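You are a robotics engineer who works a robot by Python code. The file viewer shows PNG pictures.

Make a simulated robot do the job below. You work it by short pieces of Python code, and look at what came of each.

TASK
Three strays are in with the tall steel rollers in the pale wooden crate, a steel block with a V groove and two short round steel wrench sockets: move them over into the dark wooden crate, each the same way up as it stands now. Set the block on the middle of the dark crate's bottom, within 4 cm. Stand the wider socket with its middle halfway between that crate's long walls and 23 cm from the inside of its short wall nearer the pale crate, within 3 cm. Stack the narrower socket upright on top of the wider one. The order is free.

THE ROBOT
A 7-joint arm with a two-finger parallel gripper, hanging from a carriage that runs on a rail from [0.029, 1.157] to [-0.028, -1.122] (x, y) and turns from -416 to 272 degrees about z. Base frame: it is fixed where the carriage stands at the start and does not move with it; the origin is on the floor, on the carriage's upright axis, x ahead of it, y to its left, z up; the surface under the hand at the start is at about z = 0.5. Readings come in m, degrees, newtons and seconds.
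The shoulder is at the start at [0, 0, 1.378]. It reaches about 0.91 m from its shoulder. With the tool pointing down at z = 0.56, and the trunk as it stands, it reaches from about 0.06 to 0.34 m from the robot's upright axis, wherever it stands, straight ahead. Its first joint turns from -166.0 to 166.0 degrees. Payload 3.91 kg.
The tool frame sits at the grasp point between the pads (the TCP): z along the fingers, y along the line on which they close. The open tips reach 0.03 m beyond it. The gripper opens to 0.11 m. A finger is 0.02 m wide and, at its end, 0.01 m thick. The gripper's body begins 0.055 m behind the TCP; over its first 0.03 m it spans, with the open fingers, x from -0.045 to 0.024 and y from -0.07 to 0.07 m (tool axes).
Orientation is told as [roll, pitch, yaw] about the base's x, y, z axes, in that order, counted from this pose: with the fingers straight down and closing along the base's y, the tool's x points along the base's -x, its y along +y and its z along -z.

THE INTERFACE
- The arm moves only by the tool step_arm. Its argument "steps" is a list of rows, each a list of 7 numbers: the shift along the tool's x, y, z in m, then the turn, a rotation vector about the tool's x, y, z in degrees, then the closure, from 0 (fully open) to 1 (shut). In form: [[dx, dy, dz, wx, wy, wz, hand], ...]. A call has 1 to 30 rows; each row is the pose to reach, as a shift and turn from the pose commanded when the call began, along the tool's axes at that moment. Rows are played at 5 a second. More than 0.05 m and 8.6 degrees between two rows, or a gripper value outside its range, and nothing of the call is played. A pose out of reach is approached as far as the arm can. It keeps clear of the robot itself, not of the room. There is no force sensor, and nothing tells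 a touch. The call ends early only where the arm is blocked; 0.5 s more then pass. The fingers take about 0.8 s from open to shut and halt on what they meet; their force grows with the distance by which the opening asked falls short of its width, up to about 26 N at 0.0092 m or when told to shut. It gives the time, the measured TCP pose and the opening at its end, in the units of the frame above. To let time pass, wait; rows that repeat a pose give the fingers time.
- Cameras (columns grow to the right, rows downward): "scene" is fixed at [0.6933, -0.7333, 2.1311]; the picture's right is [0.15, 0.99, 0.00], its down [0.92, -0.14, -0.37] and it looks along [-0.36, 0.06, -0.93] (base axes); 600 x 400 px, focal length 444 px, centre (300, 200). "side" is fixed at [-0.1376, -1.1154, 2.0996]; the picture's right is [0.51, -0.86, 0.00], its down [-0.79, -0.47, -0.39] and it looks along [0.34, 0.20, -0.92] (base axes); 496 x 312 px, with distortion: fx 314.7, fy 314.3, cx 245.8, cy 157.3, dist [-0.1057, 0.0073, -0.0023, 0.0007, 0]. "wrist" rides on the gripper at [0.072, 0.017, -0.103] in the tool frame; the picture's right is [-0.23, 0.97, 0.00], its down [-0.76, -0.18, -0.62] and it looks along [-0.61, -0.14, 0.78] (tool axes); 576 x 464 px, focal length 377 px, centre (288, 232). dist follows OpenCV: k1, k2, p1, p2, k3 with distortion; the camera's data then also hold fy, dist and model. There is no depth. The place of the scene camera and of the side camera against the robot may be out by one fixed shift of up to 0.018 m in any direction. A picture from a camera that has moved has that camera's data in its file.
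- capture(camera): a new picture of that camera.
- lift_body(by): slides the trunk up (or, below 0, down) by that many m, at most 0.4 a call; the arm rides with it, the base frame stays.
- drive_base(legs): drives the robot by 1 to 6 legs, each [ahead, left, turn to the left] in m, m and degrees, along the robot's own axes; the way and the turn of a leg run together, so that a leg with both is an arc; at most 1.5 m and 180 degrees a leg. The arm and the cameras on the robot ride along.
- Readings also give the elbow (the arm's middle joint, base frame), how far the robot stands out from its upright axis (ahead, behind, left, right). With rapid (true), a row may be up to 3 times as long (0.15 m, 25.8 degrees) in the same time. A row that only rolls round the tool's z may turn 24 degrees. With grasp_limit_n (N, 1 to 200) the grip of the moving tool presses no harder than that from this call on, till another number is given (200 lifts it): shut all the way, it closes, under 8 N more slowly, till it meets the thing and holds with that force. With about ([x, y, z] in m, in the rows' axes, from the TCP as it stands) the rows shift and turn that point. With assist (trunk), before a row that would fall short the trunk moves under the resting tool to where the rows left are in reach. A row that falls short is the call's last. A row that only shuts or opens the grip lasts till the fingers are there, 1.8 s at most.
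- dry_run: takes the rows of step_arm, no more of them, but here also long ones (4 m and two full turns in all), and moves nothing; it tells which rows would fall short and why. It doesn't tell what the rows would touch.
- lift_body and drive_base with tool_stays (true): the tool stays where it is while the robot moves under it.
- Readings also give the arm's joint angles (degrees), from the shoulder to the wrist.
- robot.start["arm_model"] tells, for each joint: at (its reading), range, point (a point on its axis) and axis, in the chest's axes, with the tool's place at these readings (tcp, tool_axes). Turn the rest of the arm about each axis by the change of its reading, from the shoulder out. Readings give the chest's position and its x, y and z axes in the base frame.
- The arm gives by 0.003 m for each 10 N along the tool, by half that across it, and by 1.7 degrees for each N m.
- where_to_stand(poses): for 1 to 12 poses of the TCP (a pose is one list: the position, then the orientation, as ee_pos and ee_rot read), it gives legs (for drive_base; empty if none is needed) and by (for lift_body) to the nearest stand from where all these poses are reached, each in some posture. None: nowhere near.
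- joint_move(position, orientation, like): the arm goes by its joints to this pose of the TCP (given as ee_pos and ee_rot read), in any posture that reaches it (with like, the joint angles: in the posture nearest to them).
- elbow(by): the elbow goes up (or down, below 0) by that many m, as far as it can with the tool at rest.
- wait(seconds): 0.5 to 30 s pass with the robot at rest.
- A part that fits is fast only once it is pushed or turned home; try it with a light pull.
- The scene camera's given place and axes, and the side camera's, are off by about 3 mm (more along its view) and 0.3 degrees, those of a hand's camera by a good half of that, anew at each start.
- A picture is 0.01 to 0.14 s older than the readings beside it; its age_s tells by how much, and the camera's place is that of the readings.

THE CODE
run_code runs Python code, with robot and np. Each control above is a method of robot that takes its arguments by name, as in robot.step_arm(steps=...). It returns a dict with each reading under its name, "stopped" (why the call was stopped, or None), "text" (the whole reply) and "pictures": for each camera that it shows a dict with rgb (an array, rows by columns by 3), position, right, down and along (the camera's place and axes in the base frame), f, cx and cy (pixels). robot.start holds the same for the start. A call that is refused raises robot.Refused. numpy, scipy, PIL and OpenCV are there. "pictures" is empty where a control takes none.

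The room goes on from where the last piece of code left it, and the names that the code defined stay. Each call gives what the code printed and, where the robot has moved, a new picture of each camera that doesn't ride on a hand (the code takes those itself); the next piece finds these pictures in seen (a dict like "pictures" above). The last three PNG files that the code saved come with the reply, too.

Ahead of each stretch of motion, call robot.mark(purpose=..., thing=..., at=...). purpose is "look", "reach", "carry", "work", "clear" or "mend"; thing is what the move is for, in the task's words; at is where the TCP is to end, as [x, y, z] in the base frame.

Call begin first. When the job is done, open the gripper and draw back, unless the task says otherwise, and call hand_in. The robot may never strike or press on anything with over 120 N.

Request:
begin()

```text
The code runs in /workdir/runs/start0.
time_s: 0.0
ee_pos: [0.2418, -0.4044, 0.8746]
ee_rot: [0.0, -0.1, 0.0]
finger_gap: 0.1099
joint angles: [58.1, 14.7, 1.2, 87.8, -0.3, -102.5, -59.3]
elbow: [0.066, -0.1076, 1.0432]
trunk travel left (down, up): [-0.3, 0.28]
robot x, y, heading: [0.0008, 0.0034, -0.0]
stands out: [0.305, 0.098, 0.098, 0.474]
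chest position: [0.0002, 0.0, 1.3781]
chest axes: [[1.0, 0.0, 0.0], [0.0, 1.0, 0.0], [0.0, 0.0, 1.0]]
at 0 s; pictures: scene, side
```

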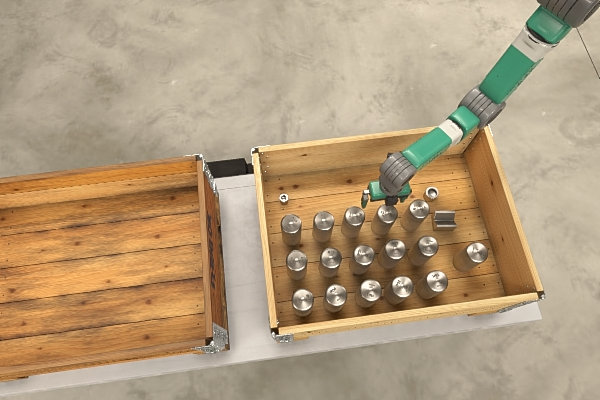

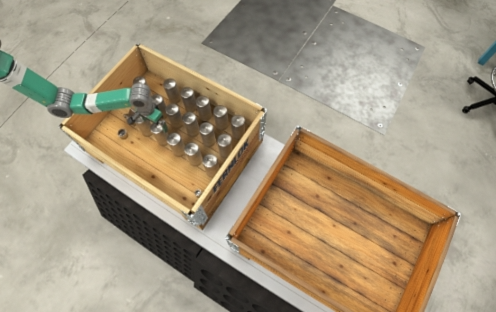

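```python
import numpy as np, cv2
from PIL import Image
s=robot.start
for k,v in s.items():
    if k!='pictures': print(k,':',v)
for k,p in s['pictures'].items():
    print(k,{a:b for a,b in p.items() if a!='rgb'})
w=robot.capture(camera='wrist')
print(w.keys())
pw=w['pictures']['wrist']
print({a:b for a,b in pw.items() if a!='rgb'})
Image.fromarray(pw['rgb']).resize((1152,928),Image.LANCZOS).save('w0.png')
Image.fromarray(s['pictures']['scene']['rgb']).resize((1800,1200),Image.LANCZOS).save('sc0.png')
Image.fromarray(s['pictures']['side']['rgb']).resize((1984,1248),Image.LANCZOS).save('sd0.png')
```

```text
stopped : None
text : time_s: 0.0
ee_pos: [0.2418, -0.4044, 0.8746]
ee_rot: [0.0, -0.1, 0.0]
finger_gap: 0.1099
joint angles: [58.1, 14.7, 1.2, 87.8, -0.3, -102.5, -59.3]
elbow: [0.066, -0.1076, 1.0432]
trunk travel left (down, up): [-0.3, 0.28]
robot x, y, heading: [0.0008, 0.0034, -0.0]
stands out: [0.305, 0.098, 0.098, 0.474]
chest position: [0.0002, 0.0, 1.3781]
chest axes: [[1.0, 0.0, 0.0], [0.0, 1.0, 0.0], [0.0, 0.0, 1.0]]
time_s : 0.0
ee_pos : [0.2418, -0.4044, 0.8746]
ee_rot : [0.0, -0.1, 0.0]
finger_gap : 0.1099
joint angles : [58.1, 14.7, 1.2, 87.8, -0.3, -102.5, -59.3]
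elbow : [0.066, -0.1076, 1.0432]
trunk travel left (down, up) : [-0.3, 0.28]
robot x, y, heading : [0.0008, 0.0034, -0.0]
stands out : [0.305, 0.098, 0.098, 0.474]
chest position : [0.0002, 0.0, 1.3781]
chest axes : [[1.0, 0.0, 0.0], [0.0, 1.0, 0.0], [0.0, 0.0, 1.0]]
arm_model : {'at': [58.11, 14.72, 1.19, 87.76, -0.31, -102.47, -59.31], 'range': [[-164.0, 164.0], [-66.0, 124.0], [-147.0, 147.0], [2.0, 147.0], [-164.0, 164.0], [-115.0, 115.0], [-172.0, 172.0]], 'point': [[0.0, 0.0, 0.1028], [0.0, 0.0, 0.0], [0.0143, -0.023, -0.1032], [0.0662, -0.1079, -0.3344], [0.1254, -0.2073, -0.3472], [0.2421, -0.404, -0.2966], [0.2421, -0.404, -0.3666]], 'axis': [[0.0, 0.0, -1.0], [-0.849, -0.5283, 0.0], [0.1342, -0.2157, -0.9672], [-0.8595, -0.5112, -0.0053], [0.4982, -0.8398, 0.216], [-0.8601, -0.5102, 0.0001], [0.0, 0.0, -1.0]], 'slides': [False, False, False, False, False, False, False], 'tcp': [0.2421, -0.404, -0.5016], 'tool_axes': [[-1.0, 0.0002, 0.0], [0.0002, 1.0, 0.0], [0.0, 0.0, -1.0]]}
scene {'position': array([ 0.6933, -0.7333,  2.1311]), 'right': array([0.155 , 0.9879, 0.    ]), 'down': array([ 0.9195, -0.1443, -0.3656]), 'along': array([-0.3612,  0.0567, -0.9308]), 'f': 444.1, 'cx': 300.0, 'cy': 200.0, 'age_s': 0.047}
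wrist {'position': array([ 0.1688, -0.3871,  0.9794]), 'right': array([2.267e-01, 9.740e-01, 8.000e-04]), 'down': array([ 0.762 , -0.1779,  0.6227]), 'along': array([ 0.6066, -0.1405, -0.7825]), 'f': 377.0, 'cx': 288.0, 'cy': 232.0, 'age_s': 0.041}
side {'position': array([-0.1376, -1.1154,  2.0996]), 'right': array([ 0.5085, -0.8611,  0.    ]), 'down': array([-0.7916, -0.4674, -0.3936]), 'along': array([ 0.3389,  0.2001, -0.9193]), 'f': 314.7, 'cx': 245.8, 'cy': 157.3, 'fy': 314.3, 'dist': array([-0.1057,  0.0073, -0.0023,  0.0007,  0.    ]), 'model': 'radial', 'age_s': 0.041}
dict_keys(['stopped', 'text', 'taken', 'pictures'])
{'position': array([ 0.1688, -0.3871,  0.9794]), 'right': array([2.267e-01, 9.740e-01, 8.000e-04]), 'down': array([ 0.762 , -0.1779,  0.6227]), 'along': array([ 0.6066, -0.1405, -0.7825]), 'f': 377.0, 'cx': 288.0, 'cy': 232.0, 'age_s': 0.041}
at 0 s; pictures: w0.png, sc0.png, sd0.png
```

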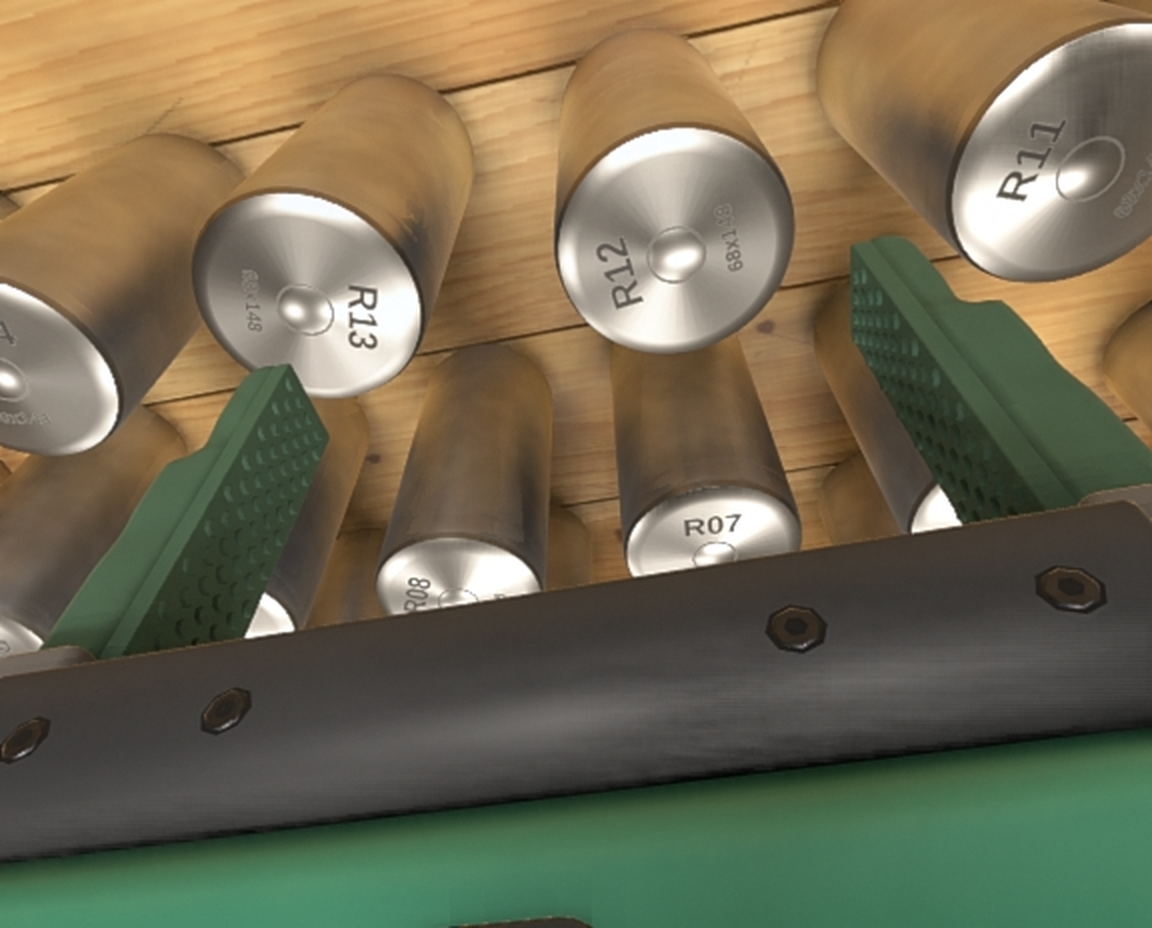

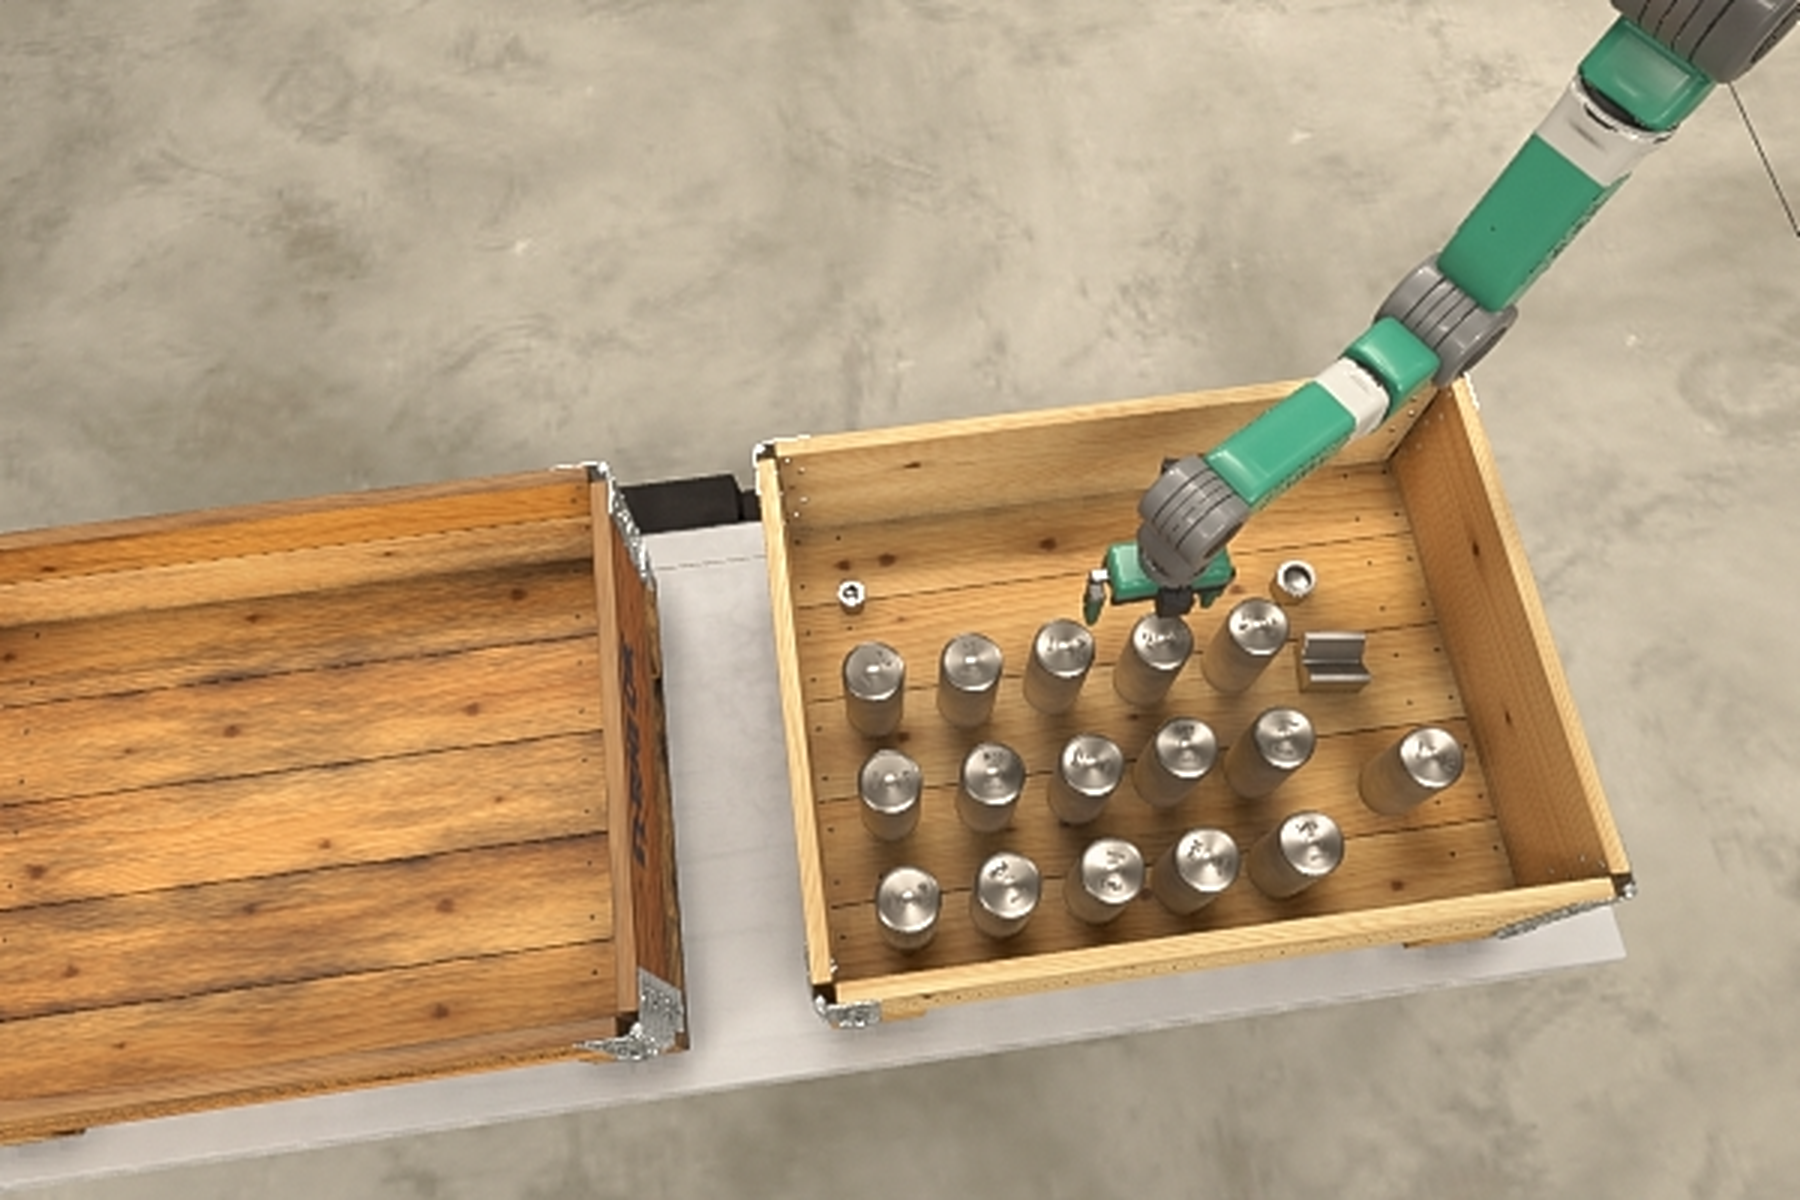

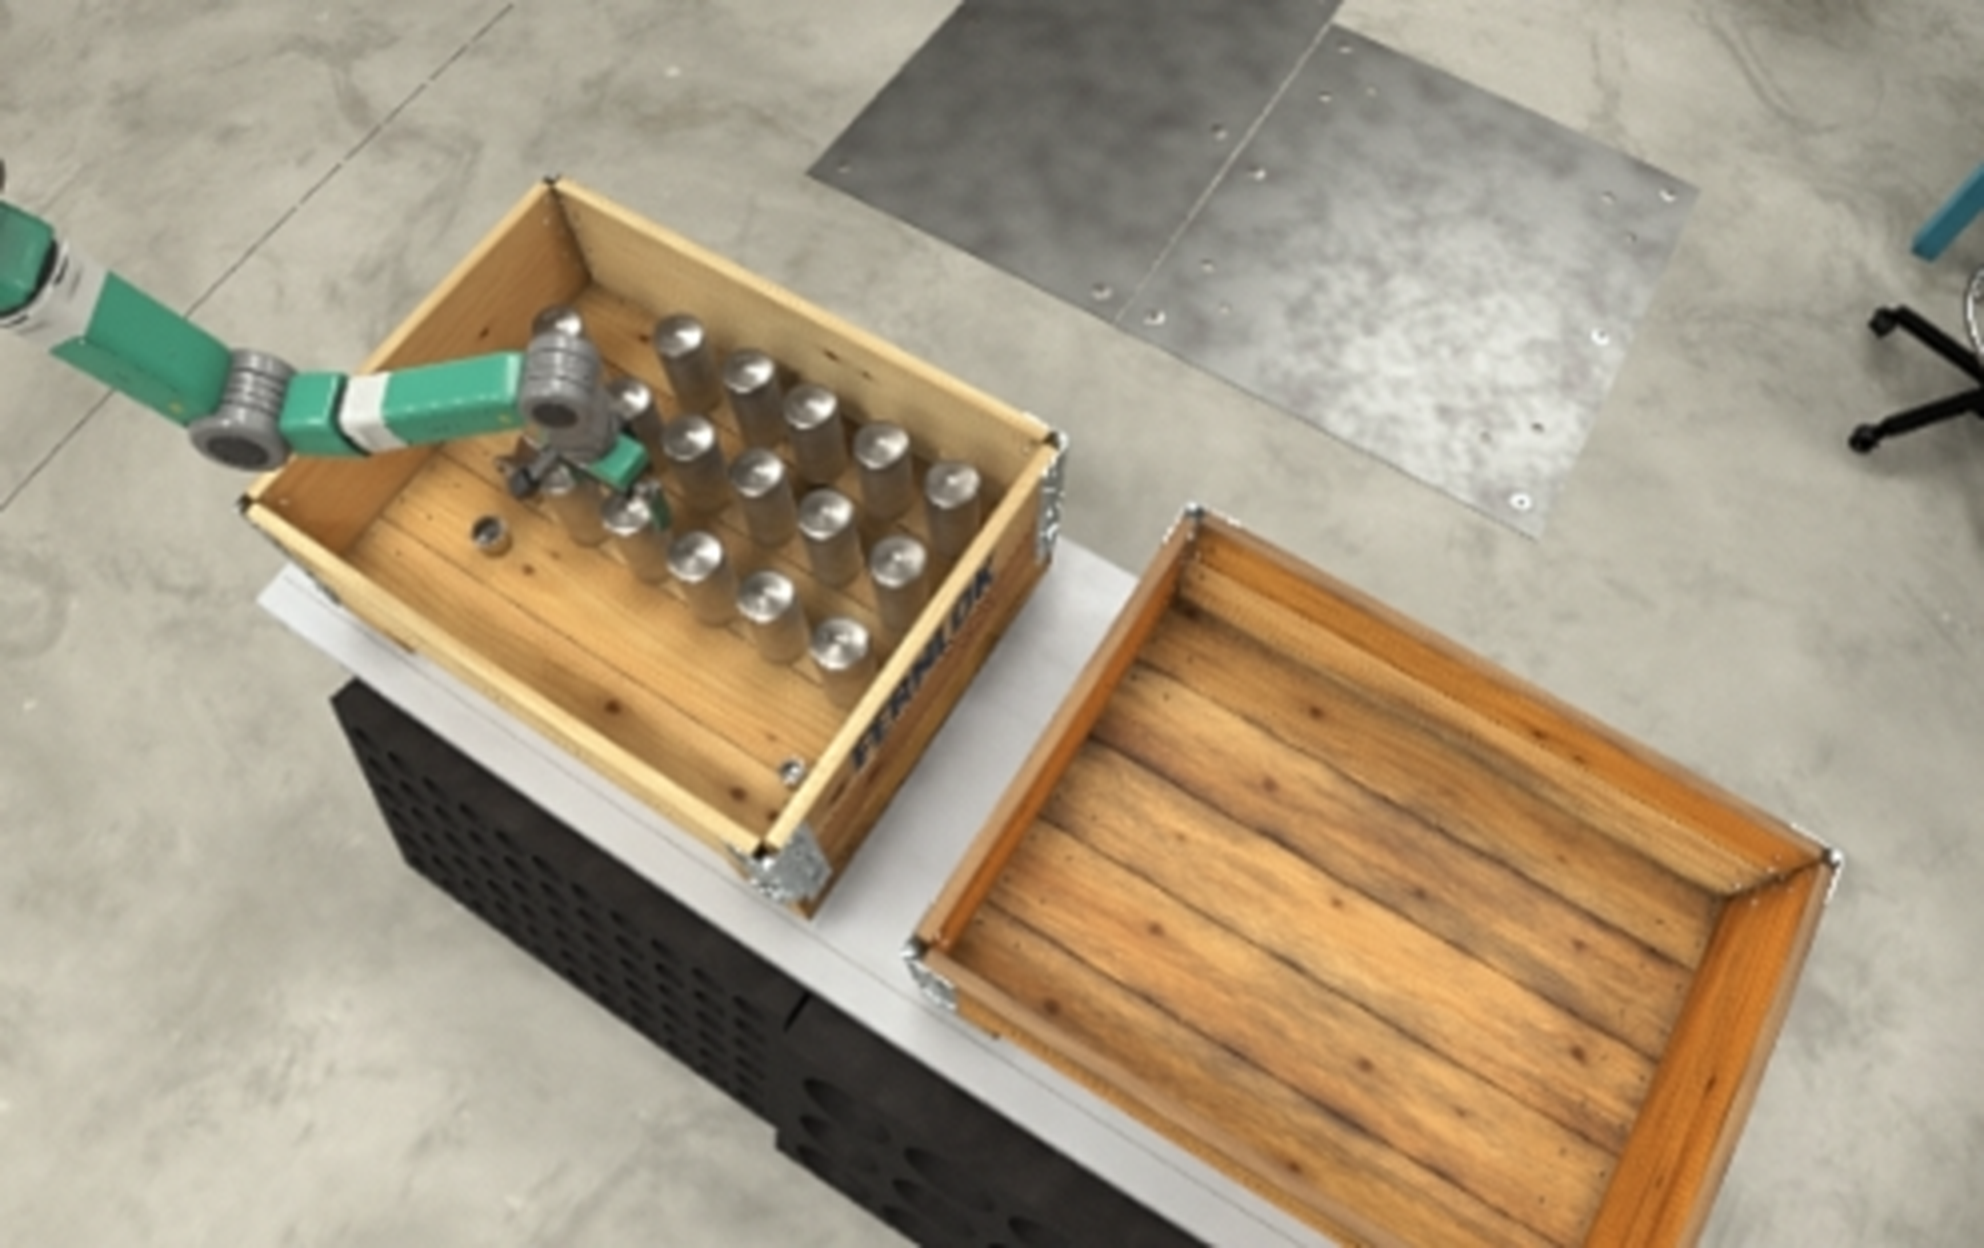

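```python
P0=s['pictures']
def ray(c,u,v):
    fy=c.get('fy',c['f'])
    if 'dist' in c:
        K=np.array([[c['f'],0,c['cx']],[0,fy,c['cy']],[0,0,1]])
        x,y=cv2.undistortPoints(np.array([[[u,v]]],float),K,np.array(c['dist']))[0,0]
    else:
        x,y=(u-c['cx'])/c['f'],(v-c['cy'])/fy
    d=np.array(c['along'])+x*np.array(c['right'])+y*np.array(c['down'])
    return np.array(c['position']),d/np.linalg.norm(d)
def proj(c,p):
    p=np.atleast_2d(np.array(p,float))-np.array(c['position'])
    z=p@c['along'];x=p@c['right']/z;y=p@c['down']/z
    if 'dist' in c:
        k1,k2,p1,p2,k3=c['dist'];r2=x*x+y*y
        g=1+k1*r2+k2*r2**2+k3*r2**3
        x,y=x*g+2*p1*x*y+p2*(r2+2*x*x),y*g+p1*(r2+2*y*y)+2*p2*x*y
    return np.stack([c['cx']+c['f']*x,c['cy']+c.get('fy',c['f'])*y],1)
def onz(c,u,v,z):
    o,d=ray(c,u,v);return o+d*(z-o[2])/d[2]
def tri(*obs):
    A=np.zeros((3,3));b=np.zeros(3);R=[]
    for c,u,v in obs:
        o,d=ray(c,u,v);M=np.eye(3)-np.outer(d,d);A+=M;b+=M@o;R.append((o,M))
    p=np.linalg.solve(A,b)
    return p.round(4),[round(float(np.linalg.norm(M@(p-o))),4) for o,M in R]
def crop(c,box,k,name,grid=10):
    x0,y0,x1,y1=box
    im=Image.fromarray(c['rgb'][y0:y1,x0:x1]).resize(((x1-x0)*k,(y1-y0)*k),Image.BICUBIC)
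    a=np.array(im)
    if grid:
        for x in range((x0//grid+1)*grid,x1,grid):
            X=int((x-x0+0.5)*k);cv2.line(a,(X,0),(X,8),(255,0,0),1);cv2.putText(a,str(x),(X-12,20),0,0.4,(255,0,0),1)
        for y in range((y0//grid+1)*grid,y1,grid):
            Y=int((y-y0+0.5)*k);cv2.line(a,(0,Y),(8,Y),(255,0,0),1);cv2.putText(a,str(y),(10,Y+4),0,0.4,(255,0,0),1)
    Image.fromarray(a).save(name);return a
sc,sd=P0['scene'],P0['side']
def S(u,v): return (sc,u/3-0.5,v/3-0.5)
def D(u,v): return (sd,u/4-0.5,v/4-0.5)
for n,a,b in [('pale corner x-,y- top',(768,455),(762,852)),('pale x+ y- top',(824,993),(1055,440)),('pale x+ y+ top',(1622,883),(551,183)),('pale x- y+',(1460,378),(245,503)),
 ('dark x- y+',(598,474),(918,950)),('dark x+ y+',(627,1022),(1195,515)),('narrow',(851,593),(792,769)),('wide',(1296,578),(488,529)),
 ('R15',(873,671),(840,642)),('R14',(971,661),(766,595)),('R13',(1064,647),(696,555)),('R5',(908,896),(953,485)),('R1',(1311,841),(680,335)),('R16',(1431,757),(558,327))]:
    print(n,tri(S(*a),D(*b)))
for n,u,v in [('R13',305,311),('R12',677,256),('R11',1090,171),('R07',714,556),('R08',458,600)]:
    print(n,[onz(pw,u/2-.5,v/2-.5,z).round(4) for z in (0.65,0.68)])
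crop(sc,(390,170,500,280),10,'a.png');crop(sc,(240,140,350,250),10,'b.png');crop(sd,(90,70,170,150),12,'c.png')
```

```text
pale corner x-,y- top (array([ 0.    , -0.7708,  0.8399]), [0.0009, 0.0009])
pale x+ y- top (array([ 0.5708, -0.7885,  0.85  ]), [0.0021, 0.0021])
pale x+ y+ top (array([ 0.5878, -0.019 ,  0.8435]), [0.0015, 0.0015])
pale x- y+ (array([0.0217, 0.0046, 0.8346]), [0.0002, 0.0002])
dark x- y+ (array([-0.0038, -0.9573,  0.8408]), [0.0016, 0.0016])
dark x+ y+ (array([ 0.5677, -0.972 ,  0.8453]), [0.0024, 0.0024])
narrow (array([ 0.1155, -0.7029,  0.6914]), [0.001, 0.001])
wide (array([ 0.1784, -0.1873,  0.6941]), [0.0009, 0.0009])
R15 (array([ 0.2485, -0.6954,  0.7939]), [0.0018, 0.0018])
R14 (array([ 0.2539, -0.591 ,  0.7953]), [0.0014, 0.0014])
R13 (array([ 0.2542, -0.4911,  0.7961]), [0.0018, 0.0018])
R5 (array([ 0.4868, -0.6976,  0.7917]), [0.0039, 0.0039])
R1 (array([ 0.4963, -0.2888,  0.7985]), [0.0027, 0.0027])
R16 (array([ 0.43  , -0.141 ,  0.7943]), [0.0016, 0.0016])
R13 [array([ 0.3024, -0.552 ,  0.65  ]), array([ 0.2903, -0.537 ,  0.68  ])]
R12 [array([ 0.3155, -0.374 ,  0.65  ]), array([ 0.3022, -0.3752,  0.68  ])]
R11 [array([ 0.3179, -0.197 ,  0.65  ]), array([ 0.3043, -0.2143,  0.68  ])]
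R07 [array([ 0.5134, -0.3801,  0.65  ]), array([ 0.482 , -0.3807,  0.68  ])]
R08 [array([ 0.5159, -0.5471,  0.65  ]), array([ 0.4843, -0.5326,  0.68  ])]
at 0 s; pictures: a.png, b.png, c.png
```

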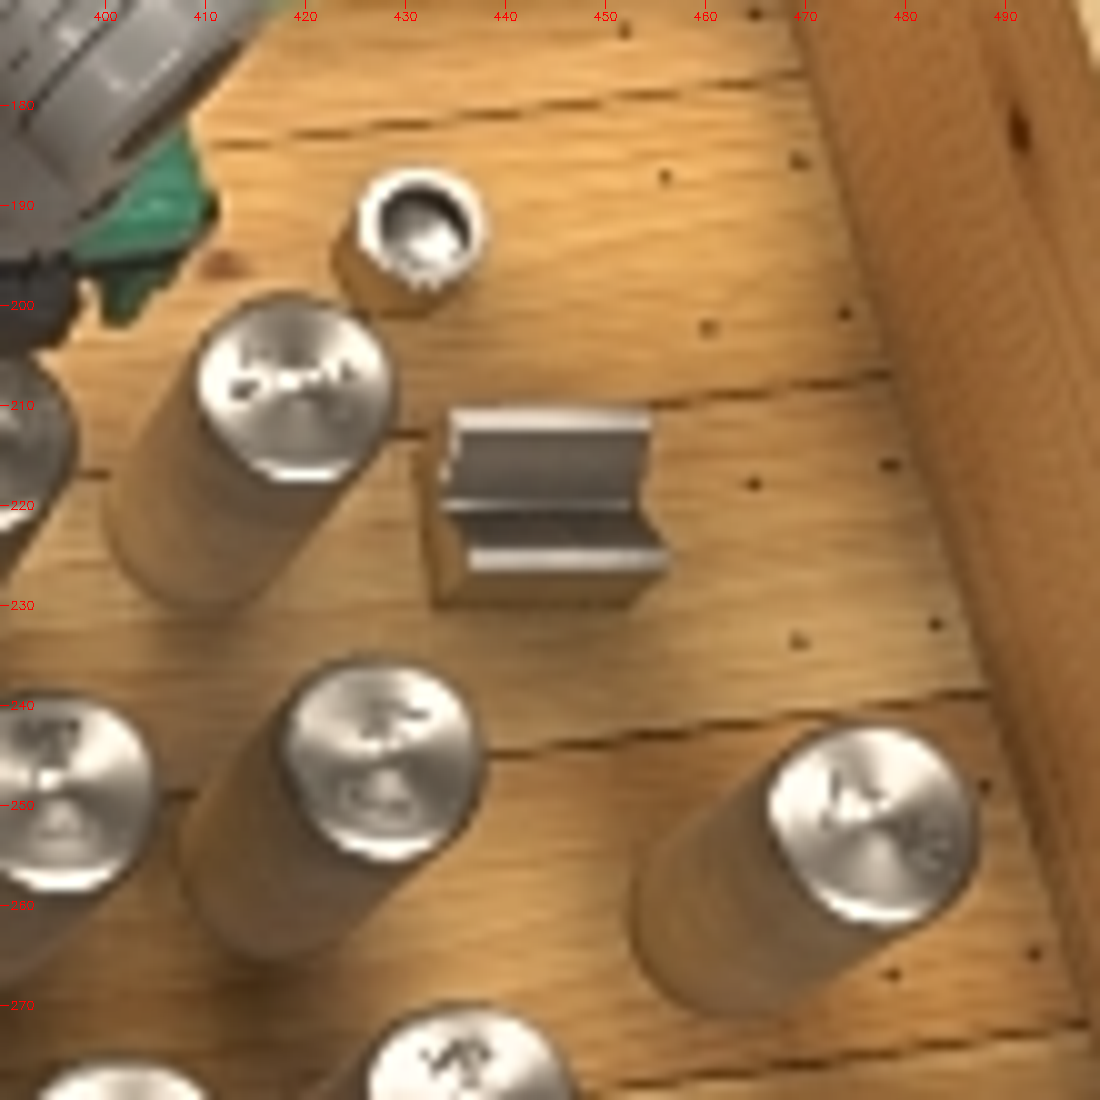

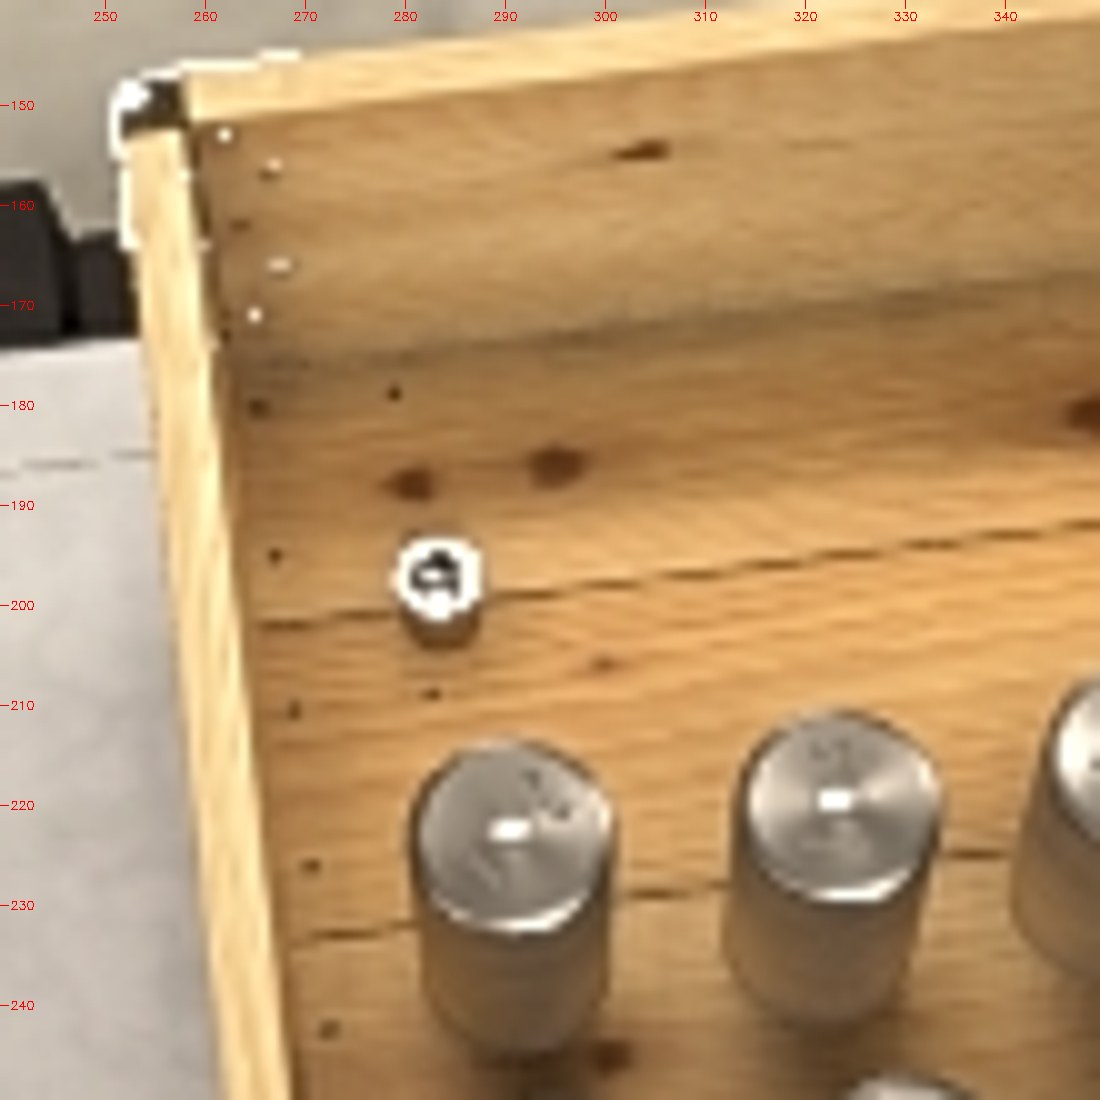

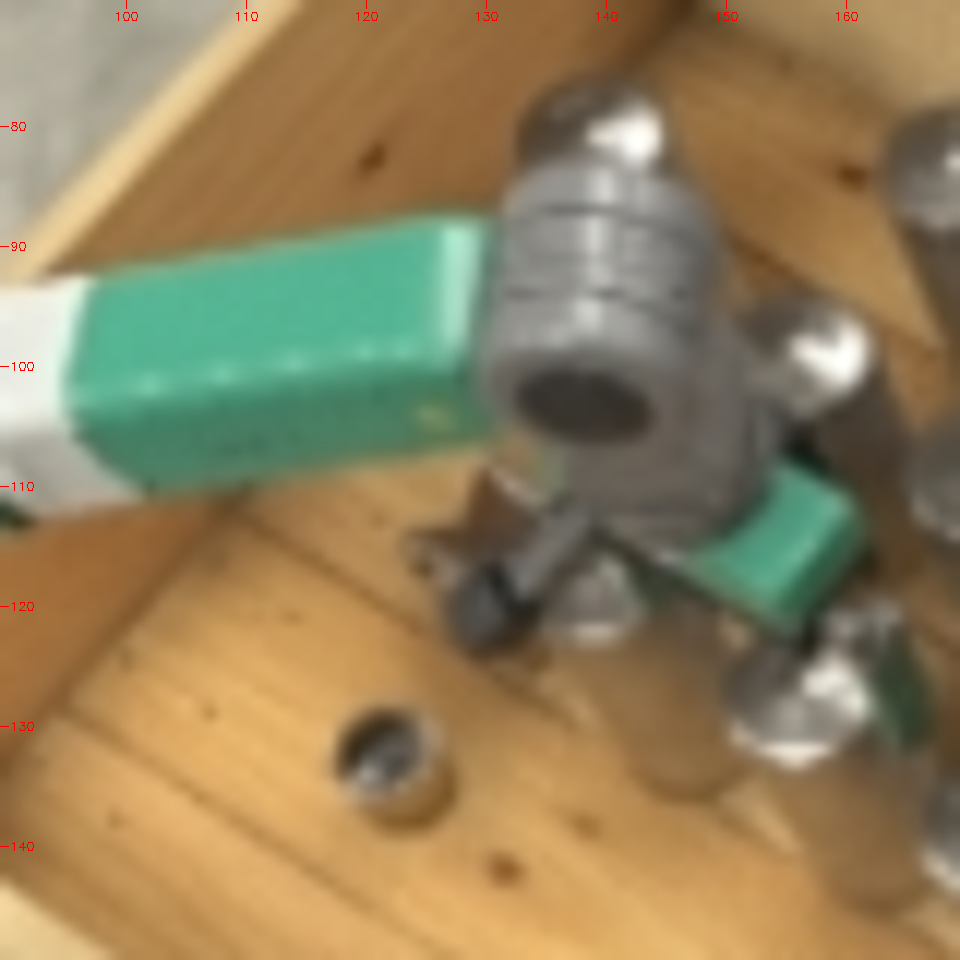

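```python
def W(c,u,v,k=2): return (c,(u+.5)/k-.5,(v+.5)/k-.5)
for n,w_,a,b in [('R13',(305,311),(1064,647),(696,555)),('R12',(677,256),(1163,640),(626,514)),('R11',(1090,171),(1258,625),(553,476)),('R07',(714,556),(1186,746),(689,437)),('R08',(458,600),(1093,764),(757,472)),('R14',(4,380),(971,661),(766,595))]:
    print(n,'fixed',tri(S(*a),D(*b)),[onz(*W(pw,*w_),z).round(4) for z in (0.78,0.79,0.80,0.81)])
# fit circle of R12 top outer silhouettes
from scipy.optimize import least_squares
def fitcirc(c,pts,z):
    P=np.array([onz(c,u,v,z)[:2] for u,v in pts])
    r=least_squares(lambda q:np.linalg.norm(P-q[:2],axis=1)-q[2],[*P.mean(0),0.03])
    return r.x.round(4),np.abs(r.fun).max().round(4)
pts12=[(677,122),(557,240),(795,230),(668,353),(590,160),(760,155),(590,322),(755,315)]
pts13=[(280,188),(193,270),(426,305),(345,398),(222,205),(385,230),(230,350),(405,368)]
for z in (0.78,0.79,0.80,0.81):
    print(z,fitcirc(pw,[W(pw,*p)[1:] for p in pts12],z),fitcirc(pw,[W(pw,*p)[1:] for p in pts13],z))
crop(pw,(80,0,420,220),4,'a.png',20)
crop(sc,(340,130,440,230),10,'b.png')
```

```text
R13 fixed (array([ 0.2542, -0.4911,  0.7961]), [0.0018, 0.0018]) [array([ 0.2499, -0.4868,  0.78  ]), array([ 0.2458, -0.4818,  0.79  ]), array([ 0.2417, -0.4768,  0.8   ]), array([ 0.2377, -0.4718,  0.81  ])]
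R12 fixed (array([ 0.2591, -0.382 ,  0.7863]), [0.0008, 0.0008]) [array([ 0.2578, -0.3791,  0.78  ]), array([ 0.2533, -0.3795,  0.79  ]), array([ 0.2489, -0.3799,  0.8   ]), array([ 0.2444, -0.3803,  0.81  ])]
R11 fixed (array([ 0.2565, -0.2741,  0.7856]), [0.002, 0.002]) [array([ 0.2592, -0.2718,  0.78  ]), array([ 0.2547, -0.2776,  0.79  ]), array([ 0.2501, -0.2834,  0.8   ]), array([ 0.2456, -0.2892,  0.81  ])]
R07 fixed (array([ 0.3802, -0.3887,  0.7965]), [0.0021, 0.0021]) [array([ 0.3777, -0.3827,  0.78  ]), array([ 0.3672, -0.3829,  0.79  ]), array([ 0.3567, -0.3832,  0.8   ]), array([ 0.3463, -0.3834,  0.81  ])]
R08 fixed (array([ 0.3832, -0.487 ,  0.7927]), [0.0023, 0.0023]) [array([ 0.3793, -0.4839,  0.78  ]), array([ 0.3687, -0.479 ,  0.79  ]), array([ 0.3581, -0.4742,  0.8   ]), array([ 0.3476, -0.4693,  0.81  ])]
R14 fixed (array([ 0.2539, -0.591 ,  0.7953]), [0.0014, 0.0014]) [array([ 0.2504, -0.5882,  0.78  ]), array([ 0.2463, -0.5781,  0.79  ]), array([ 0.2422, -0.568 ,  0.8   ]), array([ 0.2381, -0.5579,  0.81  ])]
0.78 (array([ 0.2554, -0.3796,  0.0325]), np.float64(0.0007)) (array([ 0.2477, -0.4837,  0.0327]), np.float64(0.0005))
0.79 (array([ 0.2511, -0.38  ,  0.0309]), np.float64(0.0007)) (array([ 0.2437, -0.4788,  0.031 ]), np.float64(0.0005))
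0.8 (array([ 0.2467, -0.3803,  0.0293]), np.float64(0.0006)) (array([ 0.2398, -0.474 ,  0.0294]), np.float64(0.0005))
0.81 (array([ 0.2424, -0.3807,  0.0276]), np.float64(0.0006)) (array([ 0.2358, -0.4691,  0.0278]), np.float64(0.0004))
at 0 s; pictures: a.png, b.png
```

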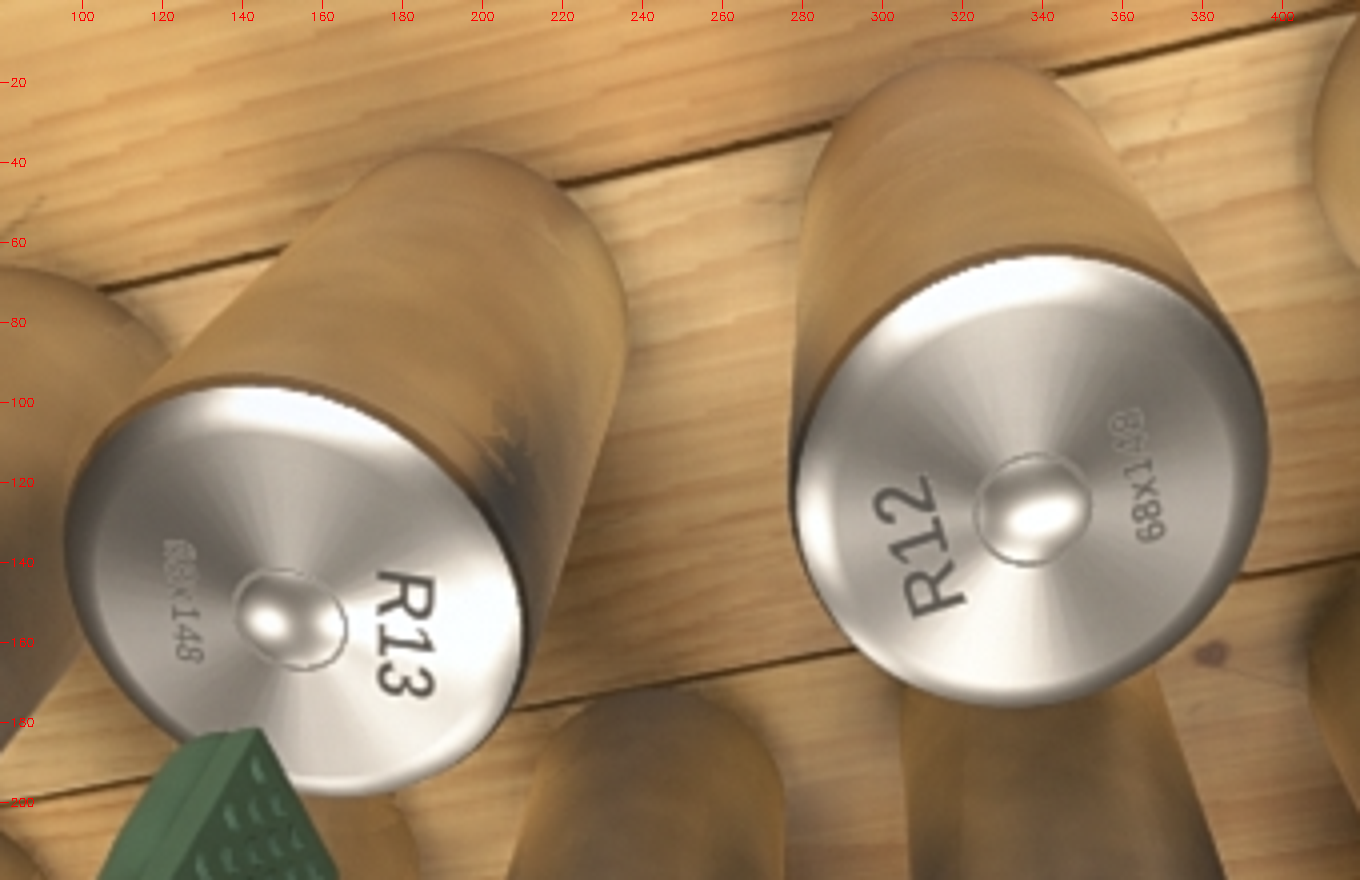

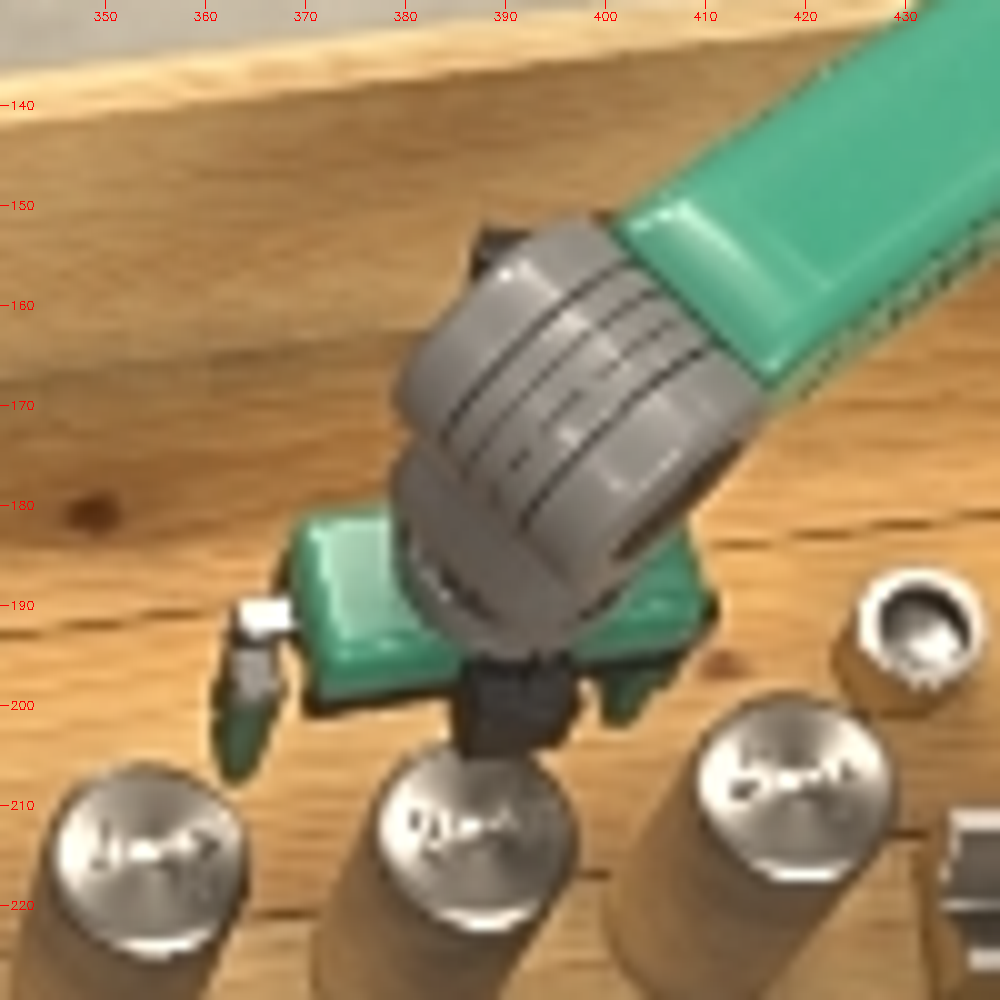

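```python
OFF=np.array([-0.001,0.003,-0.016])
def cor(c):
    c=dict(c);c['position']=np.array(c['position'])+OFF;return c
sc,sd=cor(P0['scene']),cor(P0['side'])
A=lambda X,Y:(390+X/10-.5,170+Y/10-.5)
for z in (0.67,0.68,0.69):
    print(z,[onz(sc,*A(*p),z).round(4)[:2] for p in [(451,409),(651,407),(668,570),(470,571)]])
print([onz(sc,*A(*p),0.629).round(4)[:2] for p in [(417,450),(632,605),(434,607)]])
for n,a,b in [('narrow',(851,593),(792,769)),('wide',(1296,578),(488,529)),('knot',(1237,559),(528,569)),('knot2',(1048,544),(612,707)),('knot3',(887,559),(737,793)),('dknot',(516,594),(1051,1006)),('dknot2',(232,731),(1155,929)),('dk3',(444,905),(1268,785)),('dk4',(441,1011),(1315,711))]:
    print(n,tri(S(*a),D(*b)))
crop(sc,(170,140,280,250),10,'a.png');crop(sc,(180,290,290,370),10,'b.png');crop(sd,(215,115,485,312),6,'c.png')
```

```text
0.67 [array([ 0.242 , -0.1877]), array([ 0.2521, -0.119 ]), array([ 0.3104, -0.1299]), array([ 0.3002, -0.1968])]
0.68 [array([ 0.2451, -0.1914]), array([ 0.2551, -0.1232]), array([ 0.313 , -0.1341]), array([ 0.3029, -0.2005])]
0.69 [array([ 0.2483, -0.1952]), array([ 0.2581, -0.1275]), array([ 0.3156, -0.1382]), array([ 0.3056, -0.2042])]
[array([ 0.2424, -0.1883]), array([ 0.31 , -0.129]), array([ 0.3   , -0.1977])]
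narrow (array([ 0.1145, -0.6999,  0.6754]), [0.001, 0.001])
wide (array([ 0.1774, -0.1843,  0.6781]), [0.0009, 0.0009])
knot (array([ 0.1537, -0.2613,  0.69  ]), [0.0121, 0.0121])
knot2 (array([ 0.0729, -0.4537,  0.638 ]), [0.0004, 0.0004])
knot3 (array([ 0.0626, -0.6496,  0.6387]), [0.0006, 0.0006])
dknot (array([ 0.0382, -1.0935,  0.6378]), [0.0, 0.0])
dknot2 (array([ 0.1871, -1.227 ,  0.872 ]), [0.1015, 0.1015])
dk3 (array([ 0.3937, -1.1904,  0.6371]), [0.0004, 0.0004])
dk4 (array([ 0.5061, -1.1979,  0.6394]), [0.0021, 0.0021])
at 0 s; pictures: a.png, b.png, c.png
```

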